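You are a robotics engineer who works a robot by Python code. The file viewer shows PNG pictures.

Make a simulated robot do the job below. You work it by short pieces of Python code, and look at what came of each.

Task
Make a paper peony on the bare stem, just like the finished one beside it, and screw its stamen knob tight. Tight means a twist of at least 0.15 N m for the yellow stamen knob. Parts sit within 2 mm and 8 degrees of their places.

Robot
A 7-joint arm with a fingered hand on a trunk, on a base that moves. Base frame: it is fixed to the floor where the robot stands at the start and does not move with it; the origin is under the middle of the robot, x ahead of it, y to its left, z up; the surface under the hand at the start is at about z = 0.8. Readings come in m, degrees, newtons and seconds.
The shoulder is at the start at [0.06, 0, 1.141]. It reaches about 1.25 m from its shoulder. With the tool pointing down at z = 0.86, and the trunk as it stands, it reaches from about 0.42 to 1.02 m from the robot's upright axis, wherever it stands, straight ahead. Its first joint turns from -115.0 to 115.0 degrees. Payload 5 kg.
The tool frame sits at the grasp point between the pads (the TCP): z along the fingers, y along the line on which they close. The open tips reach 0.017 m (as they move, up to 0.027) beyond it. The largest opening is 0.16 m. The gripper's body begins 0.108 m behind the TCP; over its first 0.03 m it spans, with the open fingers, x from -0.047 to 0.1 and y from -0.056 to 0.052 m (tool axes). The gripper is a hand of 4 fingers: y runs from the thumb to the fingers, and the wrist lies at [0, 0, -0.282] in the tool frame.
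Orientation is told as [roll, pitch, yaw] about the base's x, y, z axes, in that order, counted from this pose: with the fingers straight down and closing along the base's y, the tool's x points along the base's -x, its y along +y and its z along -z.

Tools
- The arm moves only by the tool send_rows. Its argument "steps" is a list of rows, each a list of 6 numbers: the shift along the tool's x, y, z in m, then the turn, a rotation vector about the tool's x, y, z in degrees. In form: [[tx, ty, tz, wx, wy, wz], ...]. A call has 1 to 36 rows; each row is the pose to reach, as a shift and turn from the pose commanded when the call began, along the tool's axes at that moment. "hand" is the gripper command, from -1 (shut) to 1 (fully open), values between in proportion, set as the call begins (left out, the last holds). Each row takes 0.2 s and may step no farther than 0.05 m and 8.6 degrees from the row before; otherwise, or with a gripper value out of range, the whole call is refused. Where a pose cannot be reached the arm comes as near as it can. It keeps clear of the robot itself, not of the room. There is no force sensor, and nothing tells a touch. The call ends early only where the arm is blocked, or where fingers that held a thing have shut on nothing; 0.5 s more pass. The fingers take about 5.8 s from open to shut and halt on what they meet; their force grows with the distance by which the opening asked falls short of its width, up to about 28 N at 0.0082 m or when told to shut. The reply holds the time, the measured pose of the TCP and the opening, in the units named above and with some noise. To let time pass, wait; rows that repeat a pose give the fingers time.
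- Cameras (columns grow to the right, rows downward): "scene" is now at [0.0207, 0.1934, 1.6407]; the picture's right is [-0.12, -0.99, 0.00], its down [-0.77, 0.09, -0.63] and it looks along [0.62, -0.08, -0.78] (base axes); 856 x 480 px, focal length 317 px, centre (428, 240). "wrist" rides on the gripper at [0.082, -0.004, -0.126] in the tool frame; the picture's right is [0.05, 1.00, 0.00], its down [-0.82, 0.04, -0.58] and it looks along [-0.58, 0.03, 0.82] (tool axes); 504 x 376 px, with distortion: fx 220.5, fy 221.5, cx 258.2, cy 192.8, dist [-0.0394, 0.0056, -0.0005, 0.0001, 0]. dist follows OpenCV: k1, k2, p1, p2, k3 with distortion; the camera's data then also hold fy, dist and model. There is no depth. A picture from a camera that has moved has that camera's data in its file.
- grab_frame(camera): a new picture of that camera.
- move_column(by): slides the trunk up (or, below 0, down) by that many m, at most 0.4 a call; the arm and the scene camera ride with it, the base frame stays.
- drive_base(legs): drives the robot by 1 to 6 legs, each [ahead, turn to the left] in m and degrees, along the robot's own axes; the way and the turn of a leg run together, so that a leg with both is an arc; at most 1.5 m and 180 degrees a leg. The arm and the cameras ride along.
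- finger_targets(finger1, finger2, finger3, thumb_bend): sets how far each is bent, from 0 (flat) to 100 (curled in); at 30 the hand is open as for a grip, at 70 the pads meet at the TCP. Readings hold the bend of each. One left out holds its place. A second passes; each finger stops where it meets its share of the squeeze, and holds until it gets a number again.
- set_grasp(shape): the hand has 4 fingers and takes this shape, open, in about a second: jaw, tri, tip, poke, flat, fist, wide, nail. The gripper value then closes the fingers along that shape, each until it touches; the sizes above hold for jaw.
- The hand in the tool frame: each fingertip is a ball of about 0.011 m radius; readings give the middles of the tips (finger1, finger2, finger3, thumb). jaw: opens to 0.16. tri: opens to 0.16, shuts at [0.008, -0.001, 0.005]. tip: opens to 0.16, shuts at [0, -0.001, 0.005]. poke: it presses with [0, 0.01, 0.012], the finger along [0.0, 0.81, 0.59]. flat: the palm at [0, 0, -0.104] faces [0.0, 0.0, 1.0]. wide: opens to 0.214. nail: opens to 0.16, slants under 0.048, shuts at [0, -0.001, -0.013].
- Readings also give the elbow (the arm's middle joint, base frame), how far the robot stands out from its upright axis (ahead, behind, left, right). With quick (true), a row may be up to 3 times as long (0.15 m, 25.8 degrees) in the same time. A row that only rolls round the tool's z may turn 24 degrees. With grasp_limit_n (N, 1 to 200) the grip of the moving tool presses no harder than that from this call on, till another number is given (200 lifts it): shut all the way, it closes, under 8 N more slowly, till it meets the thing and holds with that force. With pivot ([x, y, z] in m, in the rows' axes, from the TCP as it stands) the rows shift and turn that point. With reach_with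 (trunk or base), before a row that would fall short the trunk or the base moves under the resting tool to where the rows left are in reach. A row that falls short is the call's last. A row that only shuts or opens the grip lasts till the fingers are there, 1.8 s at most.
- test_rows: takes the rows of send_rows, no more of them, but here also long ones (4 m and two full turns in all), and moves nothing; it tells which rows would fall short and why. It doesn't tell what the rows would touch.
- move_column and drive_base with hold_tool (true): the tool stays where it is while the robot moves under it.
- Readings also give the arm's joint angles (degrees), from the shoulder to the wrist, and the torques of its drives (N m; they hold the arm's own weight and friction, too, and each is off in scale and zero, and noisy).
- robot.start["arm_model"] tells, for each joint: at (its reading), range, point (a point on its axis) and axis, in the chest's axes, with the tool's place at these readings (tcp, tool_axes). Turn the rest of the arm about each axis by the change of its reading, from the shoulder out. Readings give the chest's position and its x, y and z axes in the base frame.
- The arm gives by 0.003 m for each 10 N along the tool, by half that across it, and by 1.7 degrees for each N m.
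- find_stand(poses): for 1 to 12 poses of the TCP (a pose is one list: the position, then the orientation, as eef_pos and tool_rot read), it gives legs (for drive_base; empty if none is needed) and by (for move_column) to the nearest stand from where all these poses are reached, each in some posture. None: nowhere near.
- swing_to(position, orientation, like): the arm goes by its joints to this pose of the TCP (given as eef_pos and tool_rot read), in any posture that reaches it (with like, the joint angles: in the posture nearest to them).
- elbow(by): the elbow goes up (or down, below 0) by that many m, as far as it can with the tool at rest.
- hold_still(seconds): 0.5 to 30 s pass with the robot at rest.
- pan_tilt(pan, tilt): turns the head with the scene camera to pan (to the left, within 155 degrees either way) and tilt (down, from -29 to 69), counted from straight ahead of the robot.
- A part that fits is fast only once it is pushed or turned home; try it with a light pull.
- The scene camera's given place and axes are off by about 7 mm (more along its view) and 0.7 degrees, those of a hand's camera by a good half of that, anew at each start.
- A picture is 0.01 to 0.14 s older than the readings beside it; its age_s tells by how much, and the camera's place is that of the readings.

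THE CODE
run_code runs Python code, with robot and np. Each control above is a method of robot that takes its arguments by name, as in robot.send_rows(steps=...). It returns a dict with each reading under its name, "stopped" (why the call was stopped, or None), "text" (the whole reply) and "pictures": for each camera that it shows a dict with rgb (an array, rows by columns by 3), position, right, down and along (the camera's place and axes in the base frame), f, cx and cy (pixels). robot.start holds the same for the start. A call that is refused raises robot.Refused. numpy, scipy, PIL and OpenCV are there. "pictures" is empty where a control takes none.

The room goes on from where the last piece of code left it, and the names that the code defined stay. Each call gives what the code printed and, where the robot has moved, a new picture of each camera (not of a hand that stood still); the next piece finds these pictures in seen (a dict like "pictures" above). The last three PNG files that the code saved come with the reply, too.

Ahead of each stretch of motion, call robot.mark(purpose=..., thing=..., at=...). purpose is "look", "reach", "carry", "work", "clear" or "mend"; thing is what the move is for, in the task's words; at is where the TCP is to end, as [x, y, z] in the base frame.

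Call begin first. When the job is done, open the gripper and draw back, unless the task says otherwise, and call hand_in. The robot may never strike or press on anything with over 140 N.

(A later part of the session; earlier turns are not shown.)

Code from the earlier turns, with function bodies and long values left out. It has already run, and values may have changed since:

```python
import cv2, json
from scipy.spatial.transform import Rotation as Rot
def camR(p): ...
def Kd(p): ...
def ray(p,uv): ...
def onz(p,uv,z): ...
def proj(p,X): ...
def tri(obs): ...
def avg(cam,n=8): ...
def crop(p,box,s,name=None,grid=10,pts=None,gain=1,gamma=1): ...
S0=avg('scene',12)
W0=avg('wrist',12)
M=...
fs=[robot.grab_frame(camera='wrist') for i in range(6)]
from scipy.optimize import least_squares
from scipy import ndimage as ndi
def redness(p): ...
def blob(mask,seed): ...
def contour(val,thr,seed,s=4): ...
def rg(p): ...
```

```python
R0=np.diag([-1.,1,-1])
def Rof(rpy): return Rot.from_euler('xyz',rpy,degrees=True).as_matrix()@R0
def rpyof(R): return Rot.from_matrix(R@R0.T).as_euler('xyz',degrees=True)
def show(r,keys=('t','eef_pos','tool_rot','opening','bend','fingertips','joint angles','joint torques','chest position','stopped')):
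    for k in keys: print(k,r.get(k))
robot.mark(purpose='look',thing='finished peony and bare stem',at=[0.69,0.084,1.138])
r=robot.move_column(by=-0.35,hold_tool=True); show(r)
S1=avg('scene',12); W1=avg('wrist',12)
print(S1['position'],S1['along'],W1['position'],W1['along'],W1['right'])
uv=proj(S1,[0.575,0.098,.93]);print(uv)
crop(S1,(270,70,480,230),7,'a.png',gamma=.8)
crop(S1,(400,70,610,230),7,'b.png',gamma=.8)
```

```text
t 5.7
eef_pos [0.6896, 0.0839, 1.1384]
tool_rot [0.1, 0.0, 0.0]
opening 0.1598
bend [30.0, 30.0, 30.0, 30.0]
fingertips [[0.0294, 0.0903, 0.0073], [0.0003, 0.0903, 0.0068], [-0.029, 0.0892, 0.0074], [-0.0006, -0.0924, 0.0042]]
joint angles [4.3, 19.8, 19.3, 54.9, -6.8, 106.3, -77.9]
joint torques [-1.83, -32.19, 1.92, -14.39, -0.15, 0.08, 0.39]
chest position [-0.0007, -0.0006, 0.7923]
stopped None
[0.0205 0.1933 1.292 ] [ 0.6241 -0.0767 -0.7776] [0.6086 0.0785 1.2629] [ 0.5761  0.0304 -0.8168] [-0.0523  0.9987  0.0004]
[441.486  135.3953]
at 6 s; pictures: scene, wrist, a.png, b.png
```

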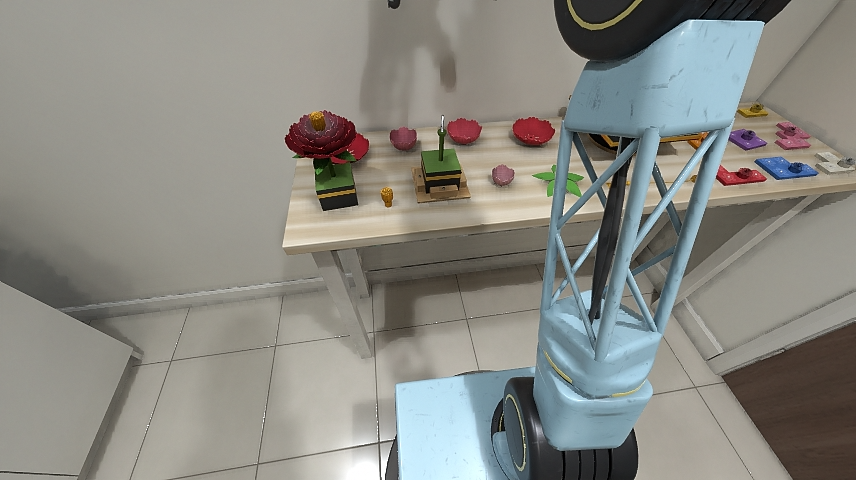

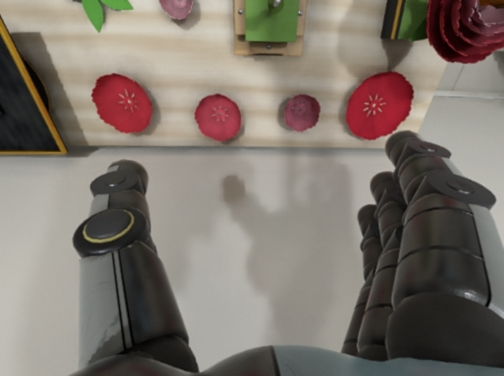

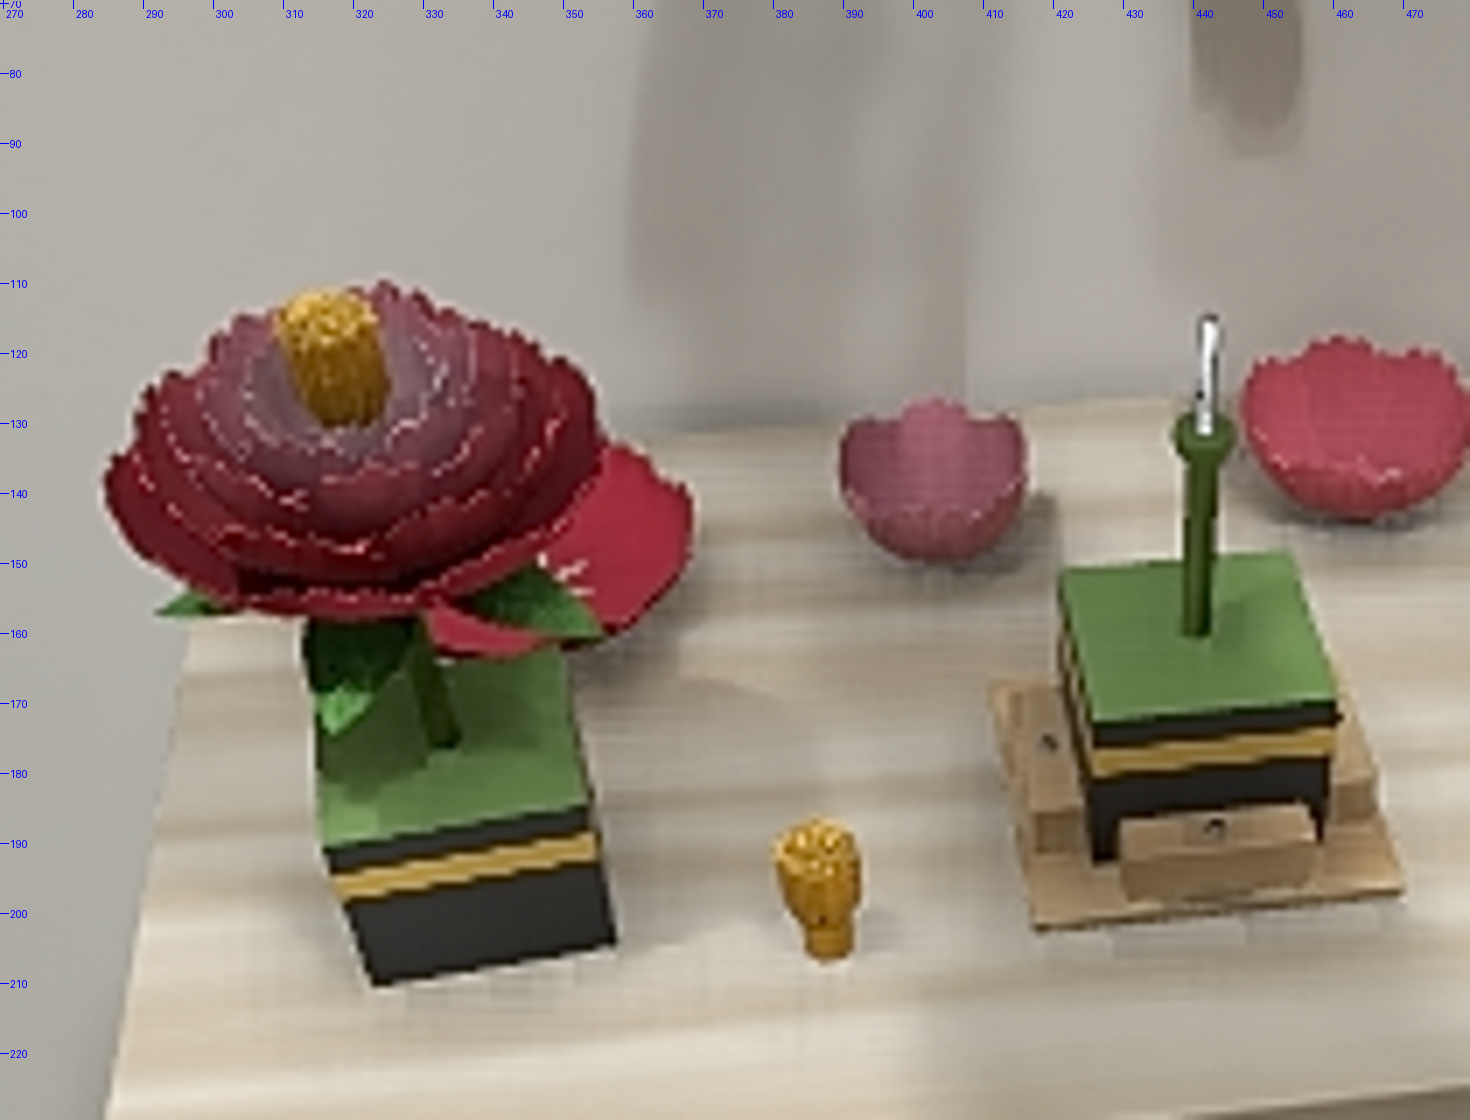

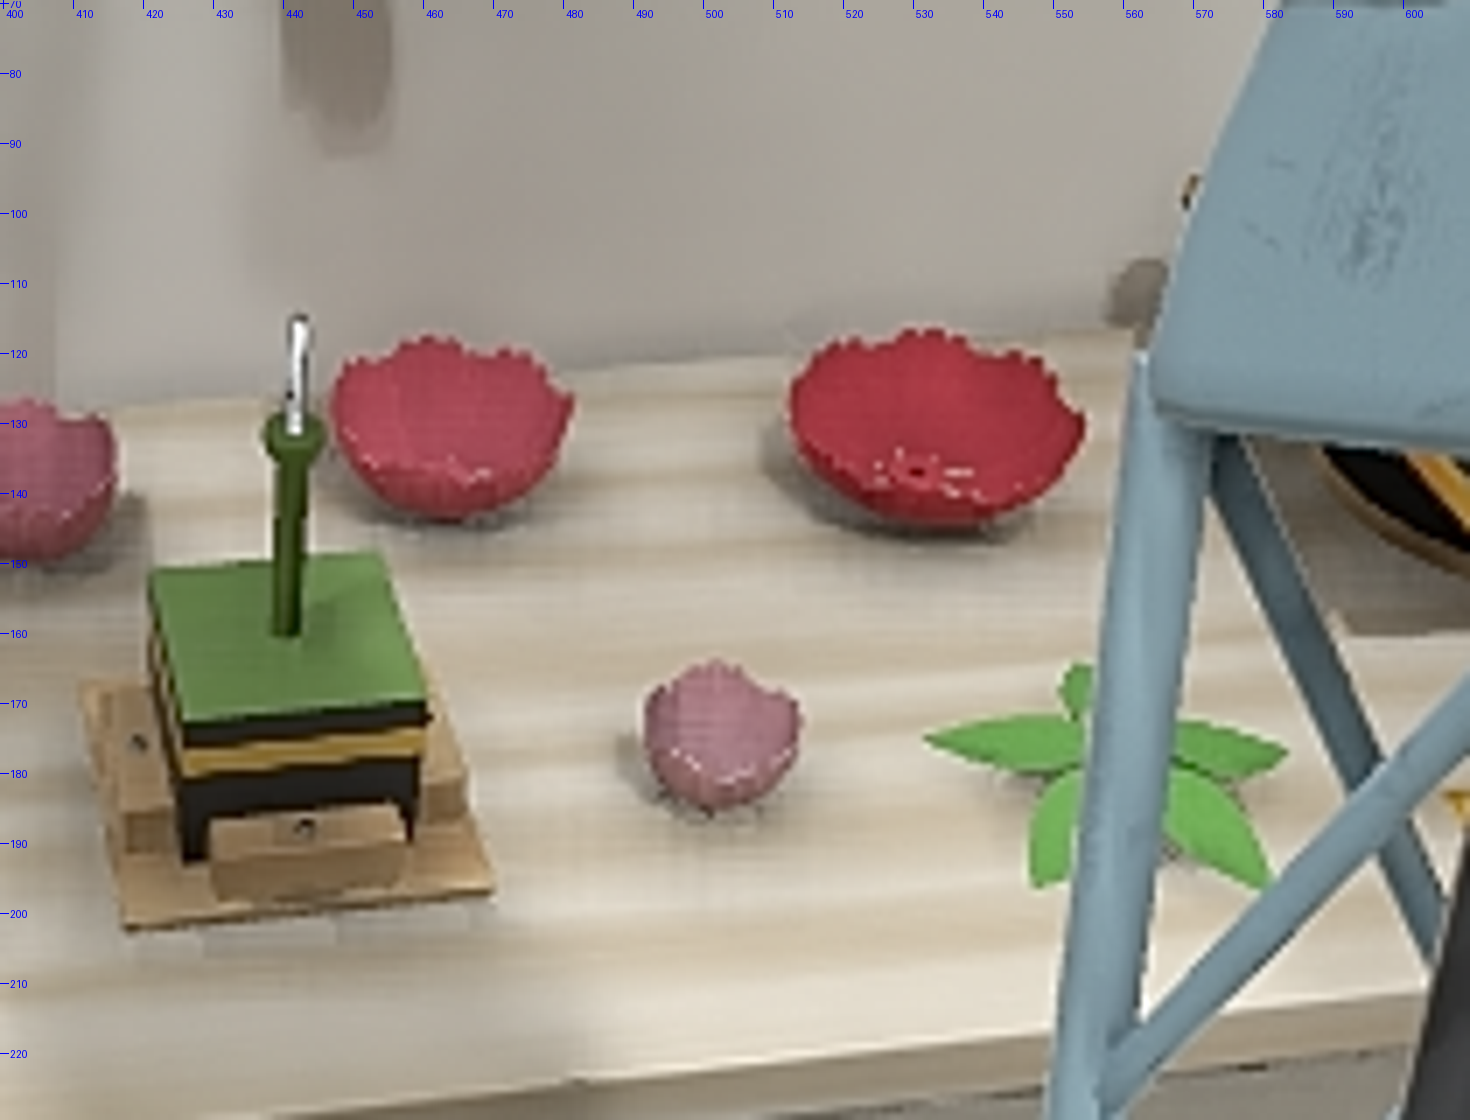

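```python
M2={'pintop':((437,232),(442.3,115.2)),'collar':((436.7,239.3),(441.6,131.3)),'potFL':((422,245.6),(420.8,151)),'potFR':((446.1,243),(453.9,148.3)),
'potNL':((424.6,266),(425.4,173)),'potNR':((450.2,262.9),(460.4,169.6)),'brdNL':((419.6,283.8),(417.2,202)),'brdNR':((457.7,278.8),(470.3,196.3)),'brdFL':((414.4,252.3),(410.5,166.6)),
'scrL':((421,262.7),(419.3,175.5)),'mbNL':((351.8,291),(322.6,210.6)),'mbNR':((376.4,285.8),(357.6,204.3)),'knobtop':((397.6,278.5),(386.2,190.7)),'mknobtop':((351.7,238.7),(316,114.7)),
'leaf2':((503.5,258.7),(531.2,175)),'leaf3':((513.8,278.7),(547.2,196.6)),'leaf4':((538.5,279.3),(581.4,196.6)),'leaf5':((541.8,260.2),(583.8,176.8)),'c2':((505.8,224),(530.7,136.8)),'mleaf':((377.3,263.3),(356,160.5)),'mleaf2':((352,276),(316.5,174.5)),'mstem':((359.6,267.5),(333,175))}
for k,(a,b) in M2.items(): print(k,*tri([(S0,a),(S1,b)]))
print(tri([(S1,(356,160.5)),(W0,(409,40))]))
crop(S1,(280,100,370,180),14,'a.png',gamma=.6)
crop(S1,(370,105,470,215),10,'b.png',gamma=.8)
```

```text
pintop [0.5868 0.0972 0.9666] [array([0.5, 0. ]), array([-0.7, -0. ])]
collar [0.5909 0.0967 0.9292] [array([ 0.5, -0. ]), array([-0.6, -0. ])]
potFL [0.6273 0.1365 0.8596] [array([ 0.4, -0. ]), array([-0.5,  0. ])]
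potFR [0.6279 0.0603 0.8599] [array([0.4, 0. ]), array([-0.5, -0. ])]
potNL [0.5504 0.1361 0.8588] [array([ 0.8, -0. ]), array([-1.1, -0. ])]
potNR [0.5516 0.0598 0.8595] [array([0.5, 0. ]), array([-0.7, -0.1])]
brdNL [0.5289 0.156  0.7966] [array([ 0.3, -0. ]), array([-0.4,  0. ])]
brdNR [0.5307 0.0362 0.7989] [array([0.5, 0.1]), array([-0.7, -0.1])]
brdFL [0.6462 0.1605 0.8034] [array([ 0.3, -0. ]), array([-0.4,  0. ])]
scrL [0.591  0.1444 0.8195] [array([ 0.4, -0. ]), array([-0.5,  0. ])]
mbNL [0.5318 0.3637 0.7922] [array([ 0.2, -0.1]), array([-0.3,  0.1])]
mbNR [0.5394 0.288  0.7948] [array([ 0.4, -0.1]), array([-0.5,  0.1])]
knobtop [0.5329 0.2208 0.8336] [array([ 0.3, -0.1]), array([-0.4,  0. ])]
mknobtop [0.5694 0.3276 0.9931] [array([ 0.3, -0.1]), array([-0.5,  0.1])]
leaf2 [ 0.591  -0.1271  0.7942] [array([0.4, 0.1]), array([-0.5, -0.1])]
leaf3 [ 0.5109 -0.1371  0.7967] [array([0.4, 0.1]), array([-0.5, -0.1])]
leaf4 [ 0.4969 -0.2102  0.8014] [array([0.3, 0.1]), array([-0.4, -0.1])]
leaf5 [ 0.5688 -0.2495  0.795 ] [array([0.6, 0.2]), array([-0.8, -0.3])]
c2 [ 0.7286 -0.17    0.8065] [array([ 0., -0.]), array([-0.,  0.])]
mleaf [0.5414 0.2713 0.9098] [array([ 0.4, -0.1]), array([-0.5,  0.1])]
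mleaf2 [0.5066 0.3415 0.911 ] [array([-0.1,  0. ]), array([ 0.2, -0.1])]
mstem [0.5715 0.3298 0.8552] [array([ 0.4, -0.1]), array([-0.5,  0.1])]
(array([0.5932, 0.287 , 0.8791]), [array([-4.9, -2.5]), array([-7.5, -2.7])])
at 6 s; pictures: a.png, b.png
```

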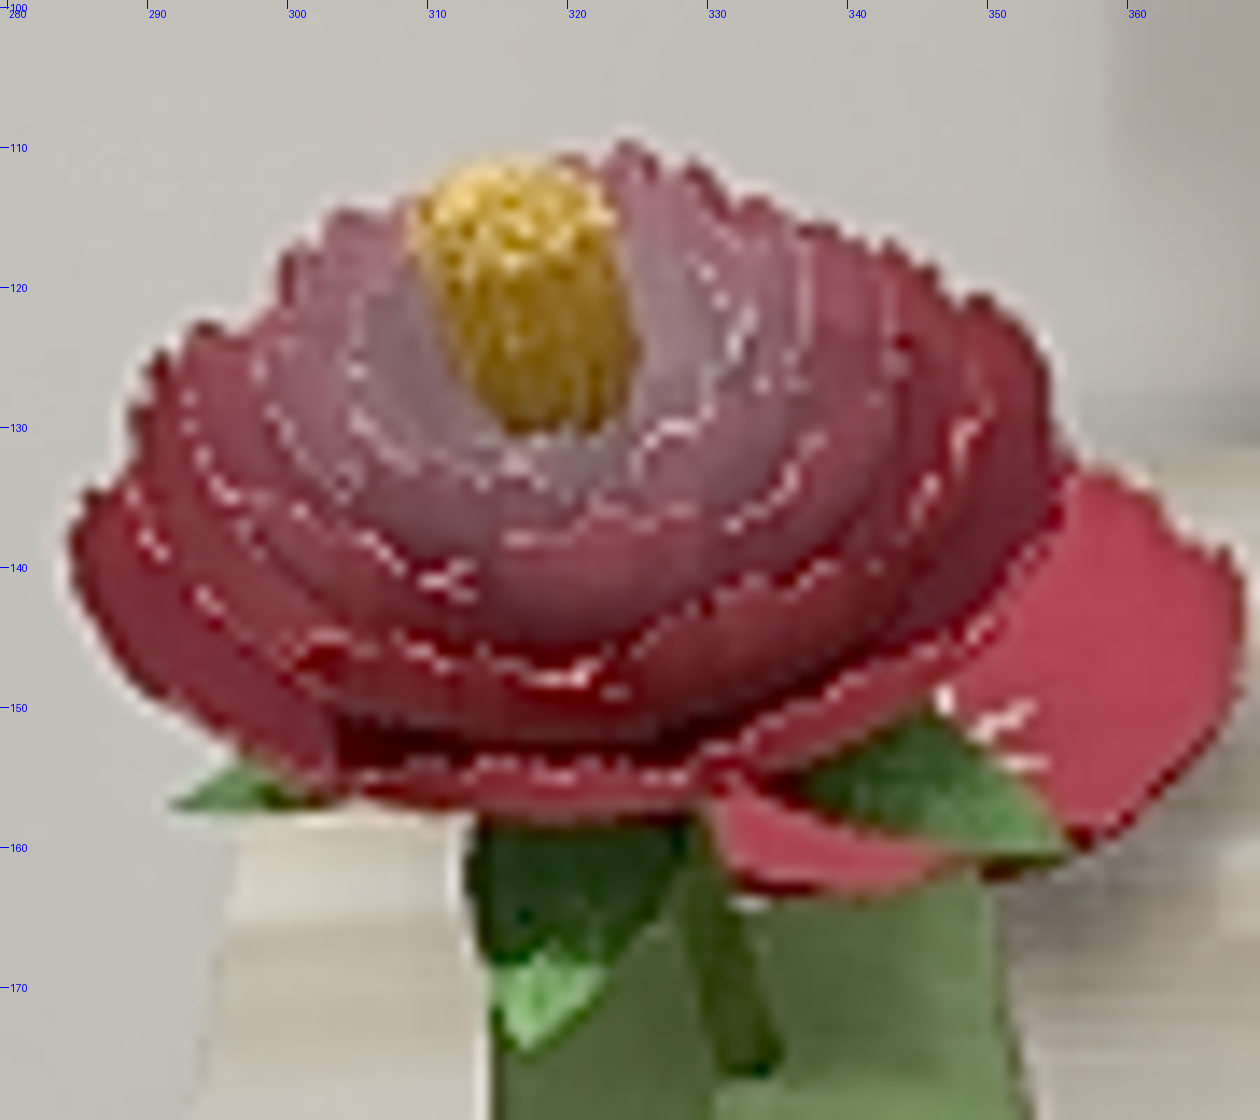

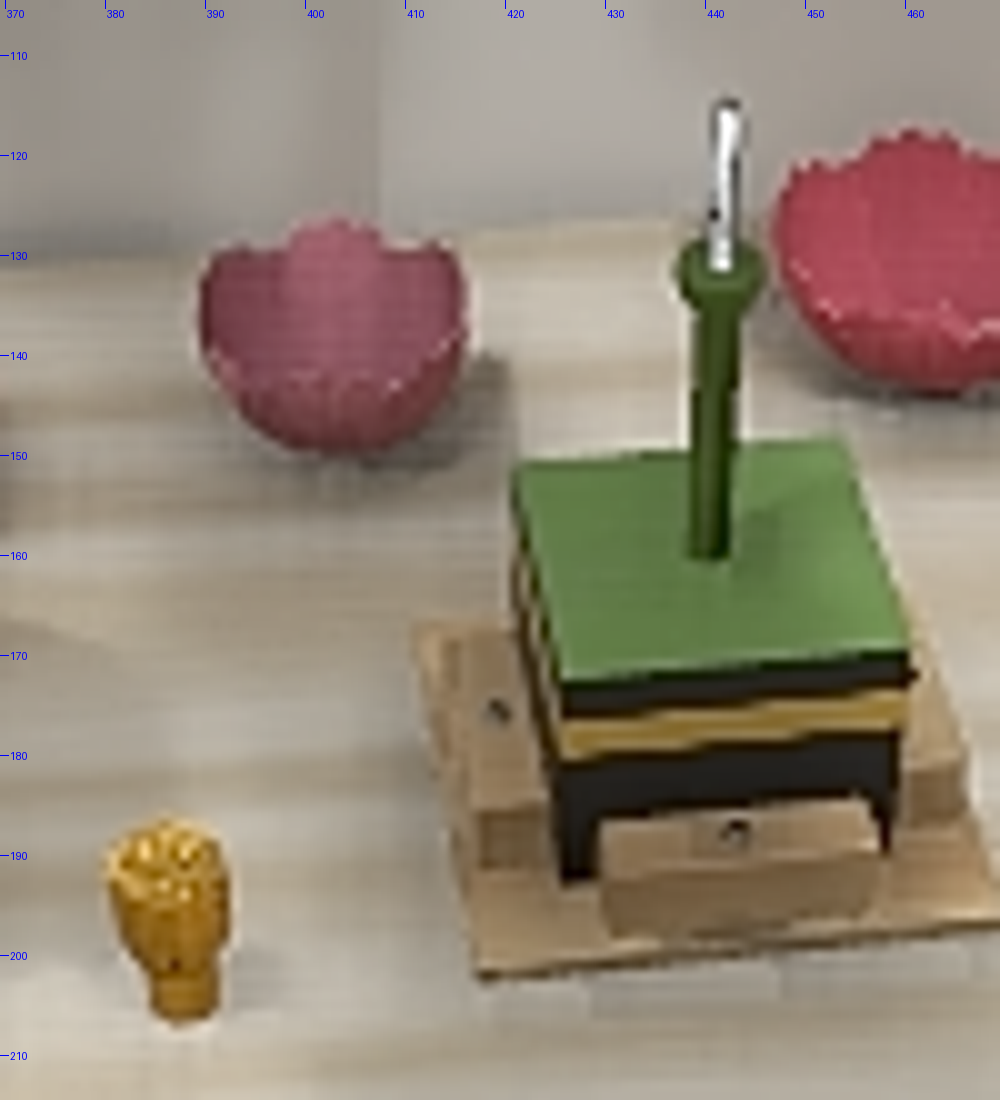

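```python
from scipy.spatial.transform import Slerp
from scipy.interpolate import PchipInterpolator, CubicSpline
CMD={'p':np.array([0.6896,0.0840,1.1382]),'R':Rof([0.03,0,0])}
# camera-in-tool from the start
LOG=[]
def rows_for(poses):
    p0,Rc=CMD['p'],CMD['R']
    return [list(map(float,np.r_[Rc.T@(p-p0),Rot.from_matrix(Rc.T@R).as_rotvec(degrees=True)])) for p,R in poses]
def plan(wps,v=0.035,w=7.0,nmin=2,ease=True):
    ps=[CMD['p']]+[np.array(a,float) for a,b in wps]
    Rs=[CMD['R']]+[(Rof(b) if np.ndim(b)==1 else b) for a,b in wps]
    rr=Rot.from_matrix(np.array(Rs))
    d=[max(np.linalg.norm(ps[i+1]-ps[i])/v,np.degrees((rr[i].inv()*rr[i+1]).magnitude())/w,1e-3) for i in range(len(wps))]
    s=np.r_[0,np.cumsum(d)]
    f=PchipInterpolator(s,np.array(ps)); g=Slerp(s,rr)
    n=max(nmin,int(np.ceil(s[-1]+(1.5 if ease and s[-1]>1 else 0))))
    k=np.ones(n)
    if ease and n>=3:
        k[0]=.5;k[-1]=.35
        if n>=5: k[-2]=.75
    t=np.clip(np.cumsum(k)/k.sum()*s[-1],0,s[-1])
    return [(f(x),g(x).as_matrix()) for x in t]
def send(poses,quiet=False,**kw):
    r=robot.send_rows(steps=rows_for(poses),**kw)
    CMD['p'],CMD['R']=np.array(poses[-1][0]),np.array(poses[-1][1])
    LOG.append((dict(CMD),{k:v for k,v in r.items() if k!='pictures'}))
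    global last; last=r
    if not quiet:
        print('cmd',CMD['p'],rpyof(CMD['R'])); show(r)
    if r['stopped']: print('!!!',r['text'])
    return r
def go(wps,v=0.035,w=7.0,nmin=2,**kw): return send(plan(wps,v,w,nmin),**kw)
V={'S0':S0,'S1':S1,'W0':W0,'W1':W1}; RD={}
def snap(i,n=10):
    V['S%d'%i]=avg('scene',n);V['W%d'%i]=avg('wrist',n);RD[i]=({k:v for k,v in last.items() if k!='pictures'},dict(CMD))
    return V['S%d'%i],V['W%d'%i]
robot.mark(purpose='reach',thing='green calyx',at=[0.555,-0.182,0.84])
r=go([([0.565,-0.02,1.075],[0,0,15])])
print(r['text'])
S,W=snap(2)
crop(W,(0,0,504,376),3,'a.png',grid=20)
```

```text
cmd [ 0.565 -0.02   1.075] [ 0.  0. 15.]
t 7.6
eef_pos [0.5658, -0.0201, 1.0744]
tool_rot [0.0, 0.0, 15.0]
opening 0.1598
bend [30.0, 30.0, 30.0, 30.0]
fingertips [[0.0302, 0.0895, 0.006], [0.0001, 0.0897, 0.0056], [-0.0304, 0.0905, 0.0057], [-0.0006, -0.0924, 0.0042]]
joint angles [17.5, 0.4, 15.3, 86.9, -0.1, 92.7, -107.2]
joint torques [-1.61, -19.96, 0.56, -16.57, -0.29, 0.22, 0.4]
chest position [-0.0005, -0.0005, 0.7923]
stopped None
t: 7.6
eef_pos: [0.5658, -0.0201, 1.0744]
tool_rot: [0.0, 0.0, 15.0]
opening: 0.1598
shape: jaw
bend: [30.0, 30.0, 30.0, 30.0]
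fingertips: [[0.0302, 0.0895, 0.006], [0.0001, 0.0897, 0.0056], [-0.0304, 0.0905, 0.0057], [-0.0006, -0.0924, 0.0042]]
joint angles: [17.5, 0.4, 15.3, 86.9, -0.1, 92.7, -107.2]
joint torques: [-1.61, -19.96, 0.56, -16.57, -0.29, 0.22, 0.4]
elbow: [0.1048, -0.0022, 1.2934]
joints allow a turn about the tool's z of: [280.0, -60.0]
trunk travel left (down, up): [-0.146, 0.844]
robot x, y, heading: [0.0031, -0.0013, 0.2]
stands out: [0.619, 0.31, 0.35, 0.35]
chest position: [-0.0005, -0.0005, 0.7923]
chest axes: [[1.0, 0.0, -0.0003], [0.0, 1.0, -0.0001], [0.0003, 0.0001, 1.0]]
head pan, tilt: [-7.0, 51.1]
at 8 s; pictures: scene, wrist, a.png
```

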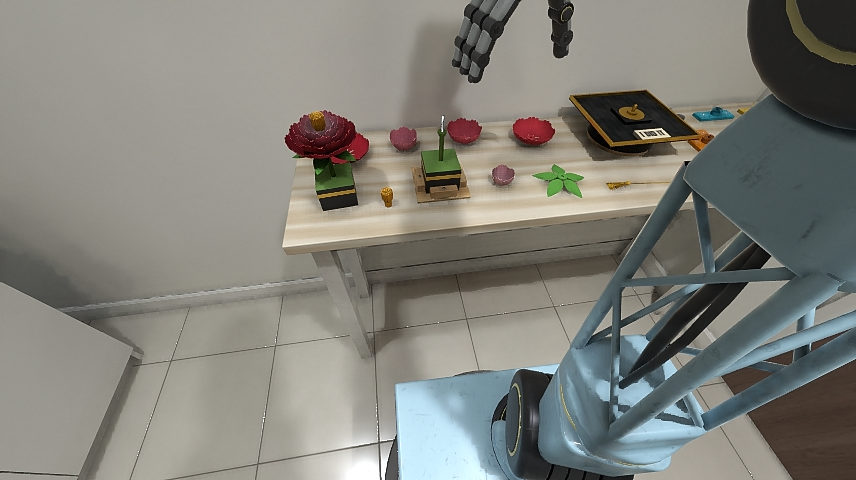

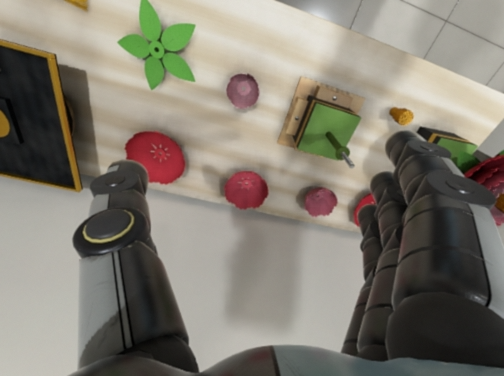

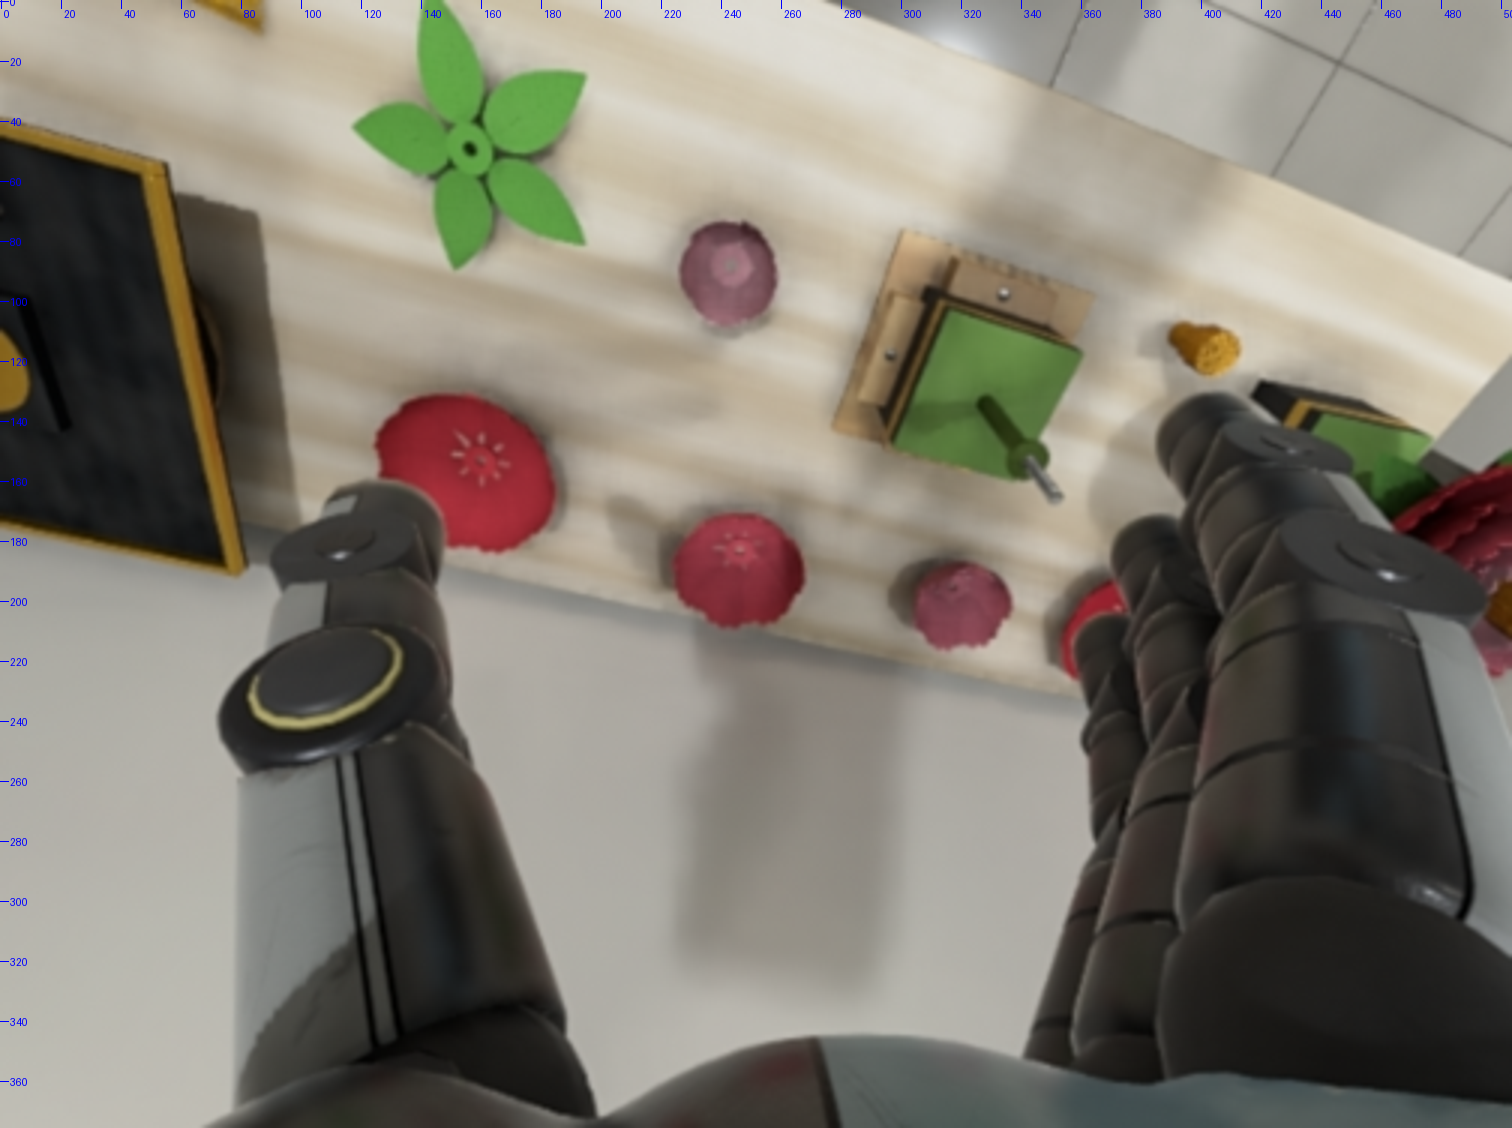

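```python
crop(W,(105,0,265,115),9,'a.png')
crop(W,(270,70,430,220),9,'b.png')
crop(S,(430,10,600,210),7,'c.png')
```

```text
at 8 s; pictures: a.png, b.png, c.png
```

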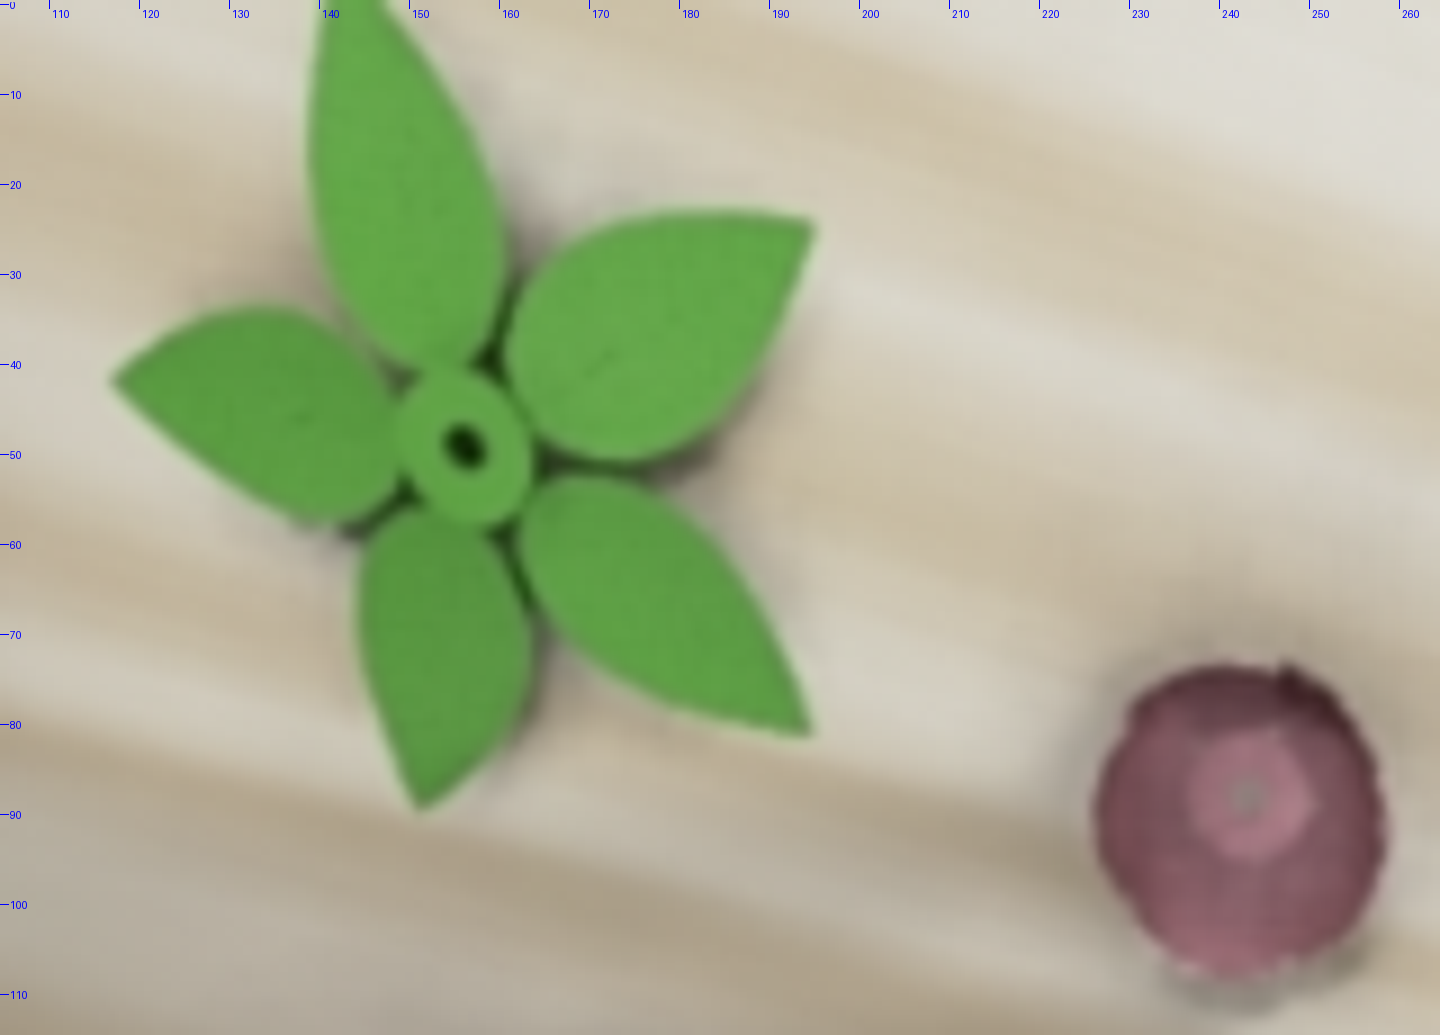

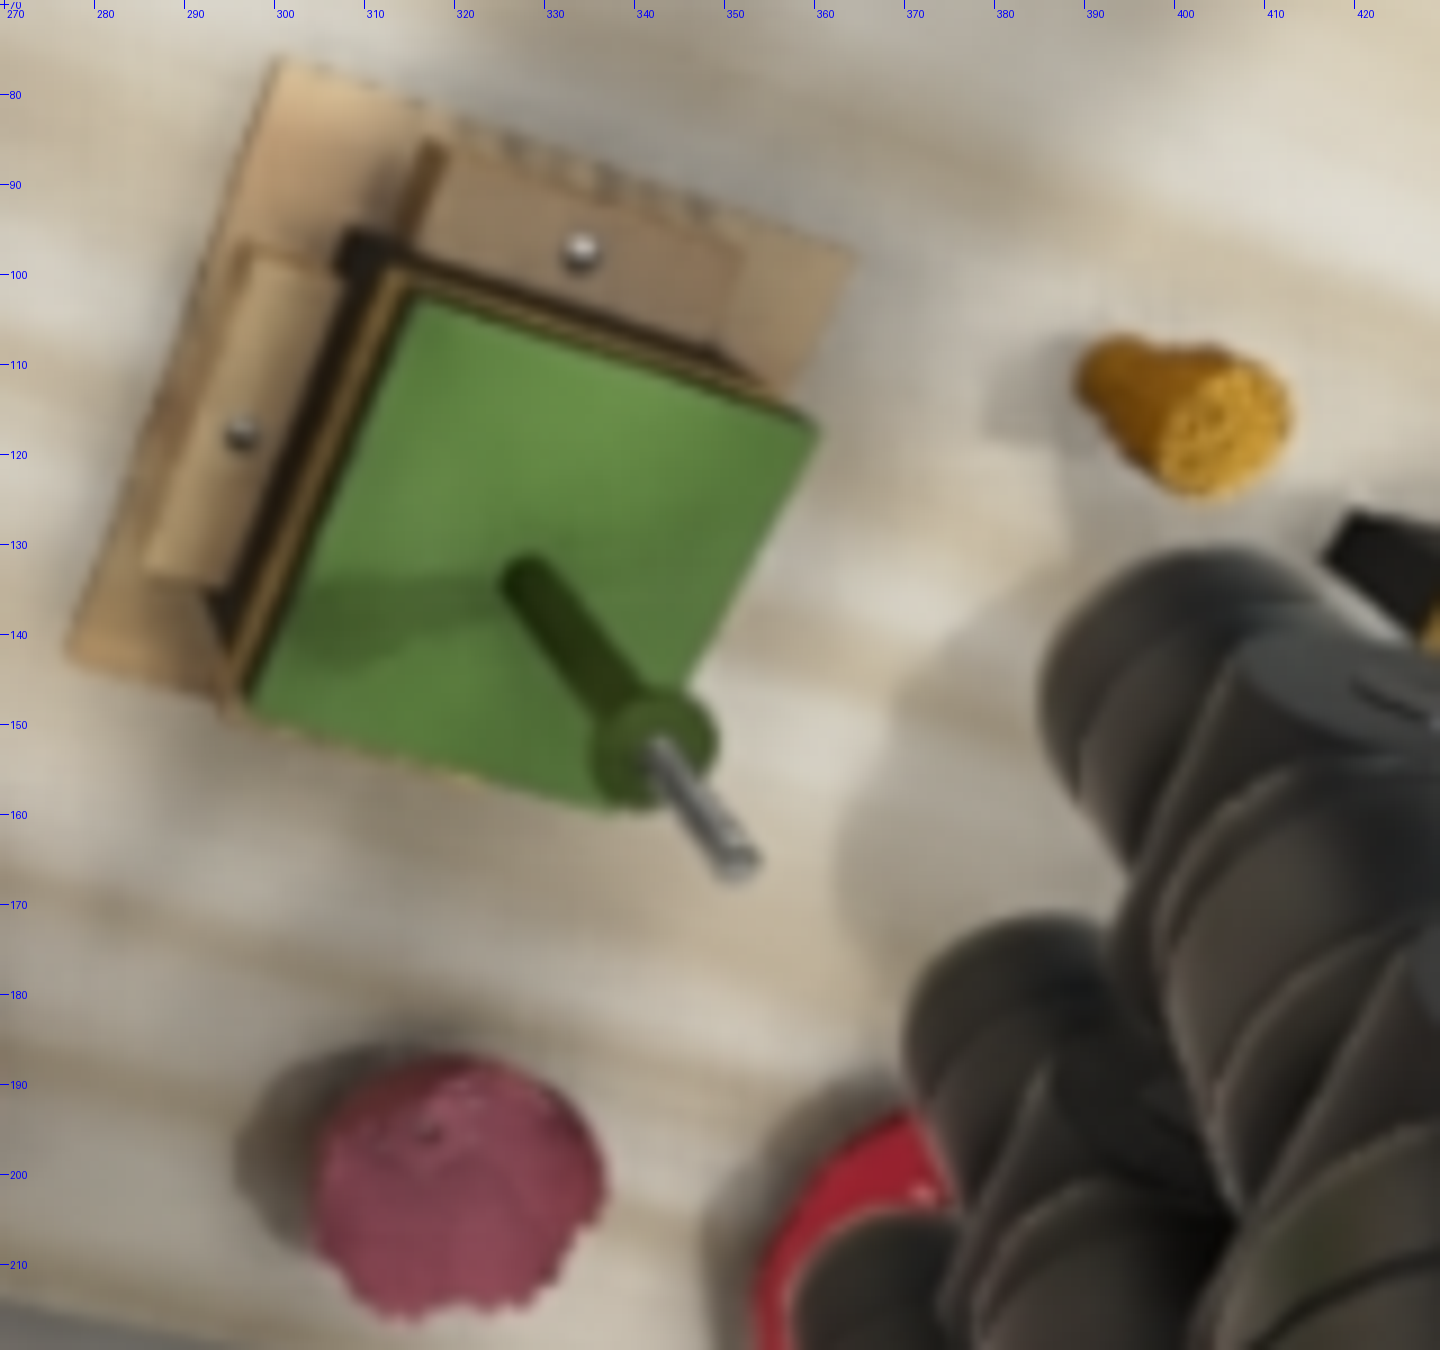

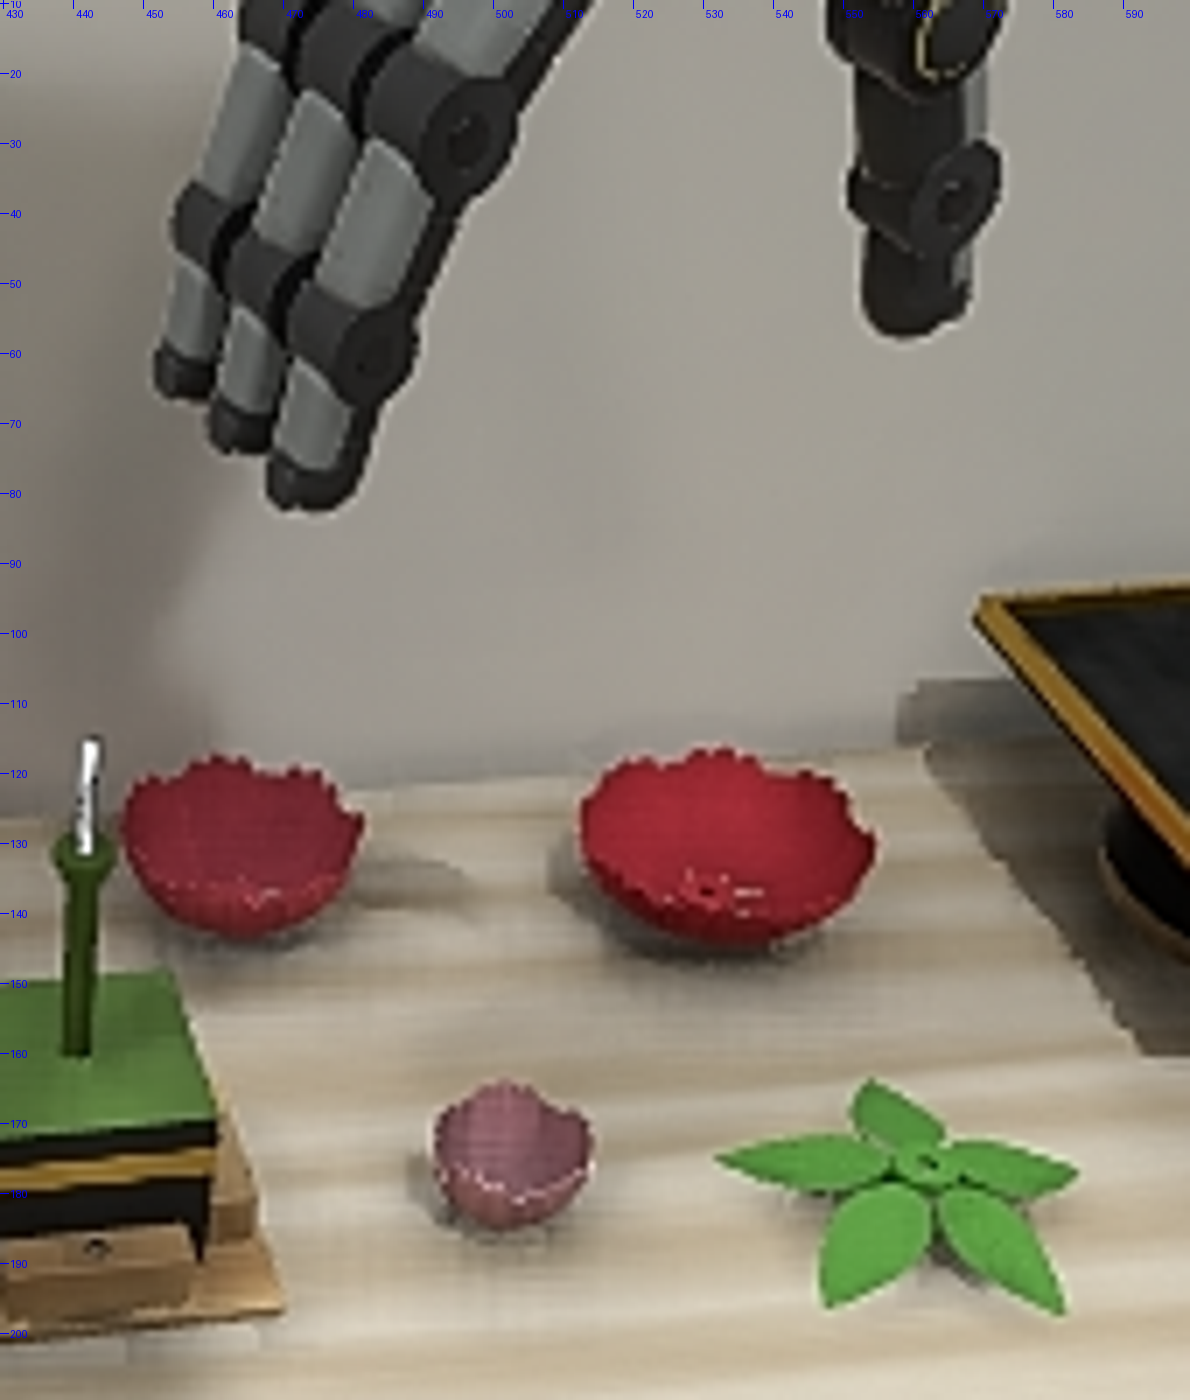

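```python
OBS={}
def add(v,d):
    for k,uv in d.items(): OBS[(v,k)]=np.array(uv,float)
add('S0',{k:a for k,(a,b) in M.items() if k!='pin'}); add('W0',{k:b for k,(a,b) in M.items() if k not in('pin','c5')})
add('S0',{k:a for k,(a,b) in M2.items() if k not in('mleaf2','mstem')}); add('S1',{k:b for k,(a,b) in M2.items() if k not in('mleaf2','mstem','c2')})
add('S0',{'hub':(524.8,261.6),'scrN':(438.2,273.6),'capFL':(534.2,190.6)})
add('S2',{'hub':(562,175.3),'leaf1':(553.5,163.4),'scrN':(443.1,187.8),'capFL':(569.3,94.7)})
add('W2',{'hub':(156.1,49.1),'leaf1':(151.2,89.9),'leaf2':(195.1,81.5),'leaf3':(195.3,24.1),'leaf5':(116.5,41.7),'c5':(243.2,88),'potFR':(296.9,148),'potNR':(315.8,102.2),'potNL':(360.7,117.2),
 'brdNR':(300.5,75.5),'brdNL':(365.3,97.8),'brdFR':(276.6,142.7),'scrN':(334.1,97.6),'scrR':(296.3,117.8),'collar':(342.4,152.7),'pintop':(351.3,165),'knobtop':(405.6,117.6),'c4':(317.3,195)})
# nominal camera in tool
Rt0=np.array(robot.start['arm_model']['tool_axes']).T
def tool_meas(rd): return np.array(rd['eef_pos']),Rof(rd['tool_rot'])
for p,rd in [(W0,robot.start),(V['W2'],RD[2][0])]:
    t,R=tool_meas(rd); print(R.T@(p['position']-t), (R.T@camR(p)).T.ravel())
def ortho(R): return Rot.from_matrix(R).as_matrix()
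def corr(p,d):
    R=ortho(camR(p)); q=dict(p); q['position']=p['position']+R@d[:3]; R2=R@Rot.from_rotvec(d[3:6]).as_matrix()
    q['right'],q['down'],q['along']=R2.T; return q
CAL={'S':np.zeros(6),'W':np.zeros(6)}
def C(v): 
    if isinstance(v,str): return corr(V[v],CAL[v[0]])
    return corr(v,CAL['W' if 'dist' in v else 'S'])
PT={}
def BA(verbose=True,extra=None):
    names=sorted({k for v,k in OBS if sum(1 for a,b in OBS if b==k)>1})
    x0=np.r_[CAL['S'],CAL['W'],np.concatenate([tri([(C(v),uv) for (v,kk),uv in OBS.items() if kk==k])[0] for k in names])]
    byv={}
    for (v,k),uv in OBS.items():
        if k in names: byv.setdefault(v,[]).append((names.index(k),uv))
    def res(x):
        X=x[12:].reshape(-1,3); o=[]
        for v,l in byv.items():
            p=corr(V[v],x[:6] if v[0]=='S' else x[6:12])
            o.append(((proj(p,X[[i for i,_ in l]])-np.array([u for _,u in l]))/0.3).ravel())
        o.append(x[:6]/np.r_[.005,.005,.008,[np.radians(.6)]*3]); o.append(x[6:12]/np.r_[.003,.003,.004,[np.radians(.35)]*3])
        if extra: o.append(extra(x,dict(zip(names,X))))
        return np.concatenate(o)
    s=least_squares(res,x0,loss='soft_l1',x_scale=.001)
    CAL['S'],CAL['W']=s.x[:6],s.x[6:12]
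    sd=np.sqrt(np.diag(np.linalg.inv(s.jac.T@s.jac)))
    print('S',s.x[:3]*1e3,np.degrees(s.x[3:6]),'W',s.x[6:9]*1e3,np.degrees(s.x[9:12]),'sdW',sd[6:9]*1e3,np.degrees(sd[9:12]),'rms',np.std(s.fun)*.3)
    for i,k in enumerate(names):
        PT[k]=s.x[12+3*i:15+3*i]
        if verbose: print(k,PT[k],np.round(sd[12+3*i:15+3*i]*1e3,1),{v:tuple(np.round(proj(C(v),PT[k])-uv,1).tolist()) for (v,kk),uv in OBS.items() if kk==k})
BA()
```

```text
[ 0.081  -0.0053 -0.1246] [ 0.0523  0.9987  0.0012 -0.8157  0.0435 -0.5769 -0.5761  0.0291  0.8169]
[ 0.0823 -0.0057 -0.1266] [ 0.0502  0.9987 -0.0002 -0.8153  0.0409 -0.5776 -0.5769  0.0292  0.8163]
S [-1.4132  3.6851 -9.5529] [-0.3196  0.2516 -0.3229] W [-0.5931 -0.2327 -0.2945] [-0.3531  0.1396  0.4857] sdW [2.0569 2.499  3.5239] [0.2649 0.2021 0.189 ] rms 0.15807498552225824
brdFL [0.6311 0.1597 0.8071] [2.6 2.  3.6] {'S0': (0.1, -0.1), 'W0': (0.2, 0.0), 'S1': (0.2, 0.1)}
brdFR [0.636  0.0394 0.8036] [2.2 1.9 3.8] {'S0': (0.3, -0.0), 'W0': (0.1, 0.0), 'W2': (0.0, -0.0)}
brdNL [0.5123 0.156  0.8041] [2.7 2.2 3.6] {'S0': (-0.2, -0.1), 'S1': (-0.2, -0.2), 'W2': (-0.2, -0.3)}
brdNR [0.5157 0.0361 0.8046] [2.4 2.1 3.6] {'S0': (0.1, -0.0), 'S1': (-0.1, 0.0), 'W2': (0.0, -0.0)}
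c2 [ 0.7254 -0.1765  0.797 ] [2.  2.2 4.5] {'S0': (-0.1, 0.1), 'W0': (-0.1, 0.0)}
c3 [0.7434 0.0076 0.797 ] [2.5 1.8 4.6] {'S0': (-0.1, 0.0), 'W0': (-0.1, -0.0)}
c4 [0.7246 0.1699 0.8043] [2.6 2.  4.3] {'S0': (0.0, 0.5), 'W0': (-0.2, 0.1), 'W2': (0.2, 0.1)}
c5 [ 0.5613 -0.0475  0.8068] [2.2 1.9 4.6] {'S0': (-0.8, -0.1), 'W2': (-0.1, -0.1)}
capFL [ 0.8044 -0.2885  0.8736] [4.3 3.  4.4] {'S0': (0.2, 0.1), 'S2': (-0.2, -0.1)}
collar [0.5733 0.0979 0.9362] [2.4 2.  3.6] {'S0': (-0.1, 0.3), 'S1': (-0.1, -0.3), 'W2': (-0.1, -0.1)}
hub [ 0.5453 -0.1843  0.8191] [1.8 2.  3.8] {'S0': (0.1, -0.1), 'S2': (0.0, 0.0), 'W2': (0.1, 0.0)}
knobtop [0.5159 0.2199 0.8403] [2.9 2.3 3.6] {'S0': (-0.0, 0.0), 'S1': (0.0, 0.0), 'W2': (0.0, 0.0)}
leaf1 [ 0.6109 -0.1952  0.8014] [1.7 1.8 3.7] {'S0': (-0.1, -0.1), 'W0': (0.0, -0.0), 'S2': (0.2, 0.1), 'W2': (0.0, 0.1)}
leaf2 [ 0.5761 -0.126   0.8005] [1.9 1.8 3.6] {'S0': (-0.2, 0.0), 'W0': (-0.2, 0.2), 'S1': (-0.1, -0.1), 'W2': (0.1, -0.2)}
leaf3 [ 0.4992 -0.1379  0.8004] [2.  2.  3.7] {'S0': (-0.2, -0.2), 'S1': (-0.1, 0.1), 'W2': (-0.1, -0.1)}
leaf4 [ 0.4841 -0.2102  0.8069] [3.5 3.3 4.9] {'S0': (-0.3, -0.1), 'S1': (0.2, 0.1)}
leaf5 [ 0.5554 -0.25    0.8006] [1.7 2.1 3.8] {'S0': (0.3, 0.1), 'S1': (0.1, -0.1), 'W2': (0.2, 0.1)}
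mbNL [0.5134 0.3611 0.7994] [4.4 2.6 4.8] {'S0': (-0.0, 0.0), 'S1': (0.0, -0.0)}
mbNR [0.5214 0.2862 0.8021] [4.3 2.4 4.9] {'S0': (0.2, -0.0), 'S1': (-0.1, 0.0)}
mknobtop [0.554  0.3272 0.9965] [4.1 2.3 3.8] {'S0': (0.0, -0.0), 'S1': (-0.0, 0.0)}
mleaf [0.5251 0.2705 0.915 ] [4.  2.3 4.1] {'S0': (0.1, -0.0), 'S1': (-0.0, 0.0)}
pintop [0.5732 0.0978 0.9703] [2.4 2.  3.6] {'S0': (0.0, -0.1), 'S1': (-0.0, 0.0), 'W2': (0.0, -0.0)}
potFL [0.6108 0.1364 0.8649] [2.5 2.  3.6] {'S0': (0.1, 0.0), 'W0': (0.0, 0.0), 'S1': (0.0, -0.0)}
potFR [0.6126 0.0606 0.8646] [2.3 1.9 3.6] {'S0': (-0.0, 0.0), 'W0': (0.2, -0.2), 'S1': (0.0, 0.1), 'W2': (-0.4, 0.3)}
potNL [0.5357 0.1352 0.8633] [2.6 2.2 3.6] {'S0': (0.6, -0.1), 'S1': (-0.2, 0.1), 'W2': (0.0, 0.0)}
potNR [0.5372 0.0595 0.864 ] [2.4 2.  3.6] {'S0': (0.2, -0.0), 'S1': (0.1, 0.1), 'W2': (0.1, 0.1)}
scrL [0.5727 0.1442 0.8271] [2.6 2.  3.6] {'S0': (0.0, 0.2), 'W0': (0.1, 0.0), 'S1': (0.1, -0.1)}
scrN [0.5271 0.0966 0.8258] [2.5 2.1 3.6] {'S0': (-0.1, 0.3), 'S2': (0.1, -0.1), 'W2': (0.0, 0.1)}
scrR [0.5758 0.0507 0.8262] [2.3 2.  3.7] {'S0': (-0.4, 0.0), 'W0': (-0.1, -0.0), 'W2': (-0.0, 0.0)}
at 8 s; pictures: none, as the robot has not moved
```

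```python
yaw=44.6
ty=Rof([0,0,yaw])[:,1]
g=PT['hub']-0.004*ty
r=go([([0.548,-0.16,0.99],[0,0,38]),([g[0],g[1],0.885],[0,0,yaw])])
S,W=snap(3)
crop(W,(110,20,400,260),5,'a.png',grid=20,gamma=.7,pts=[proj(C(W),PT[k]) for k in PT])
crop(S,(480,80,640,220),7,'b.png',gamma=.7)
```

```text
cmd [ 0.5481 -0.1872  0.885 ] [ 0.   0.  44.6]
t 9.9
eef_pos [0.5472, -0.1877, 0.8842]
tool_rot [0.1, 0.0, 44.6]
opening 0.1598
bend [30.0, 30.0, 30.0, 30.0]
fingertips [[0.0302, 0.0895, 0.006], [0.0001, 0.0897, 0.0056], [-0.0304, 0.0905, 0.0057], [-0.0006, -0.0924, 0.0042]]
joint angles [26.0, 3.8, 5.1, 106.8, -0.3, 69.5, -155.2]
joint torques [-1.52, -23.24, -0.01, -15.35, -0.29, 0.15, 0.38]
chest position [-0.0006, -0.0006, 0.7923]
stopped None
at 10 s; pictures: scene, wrist, a.png, b.png
```

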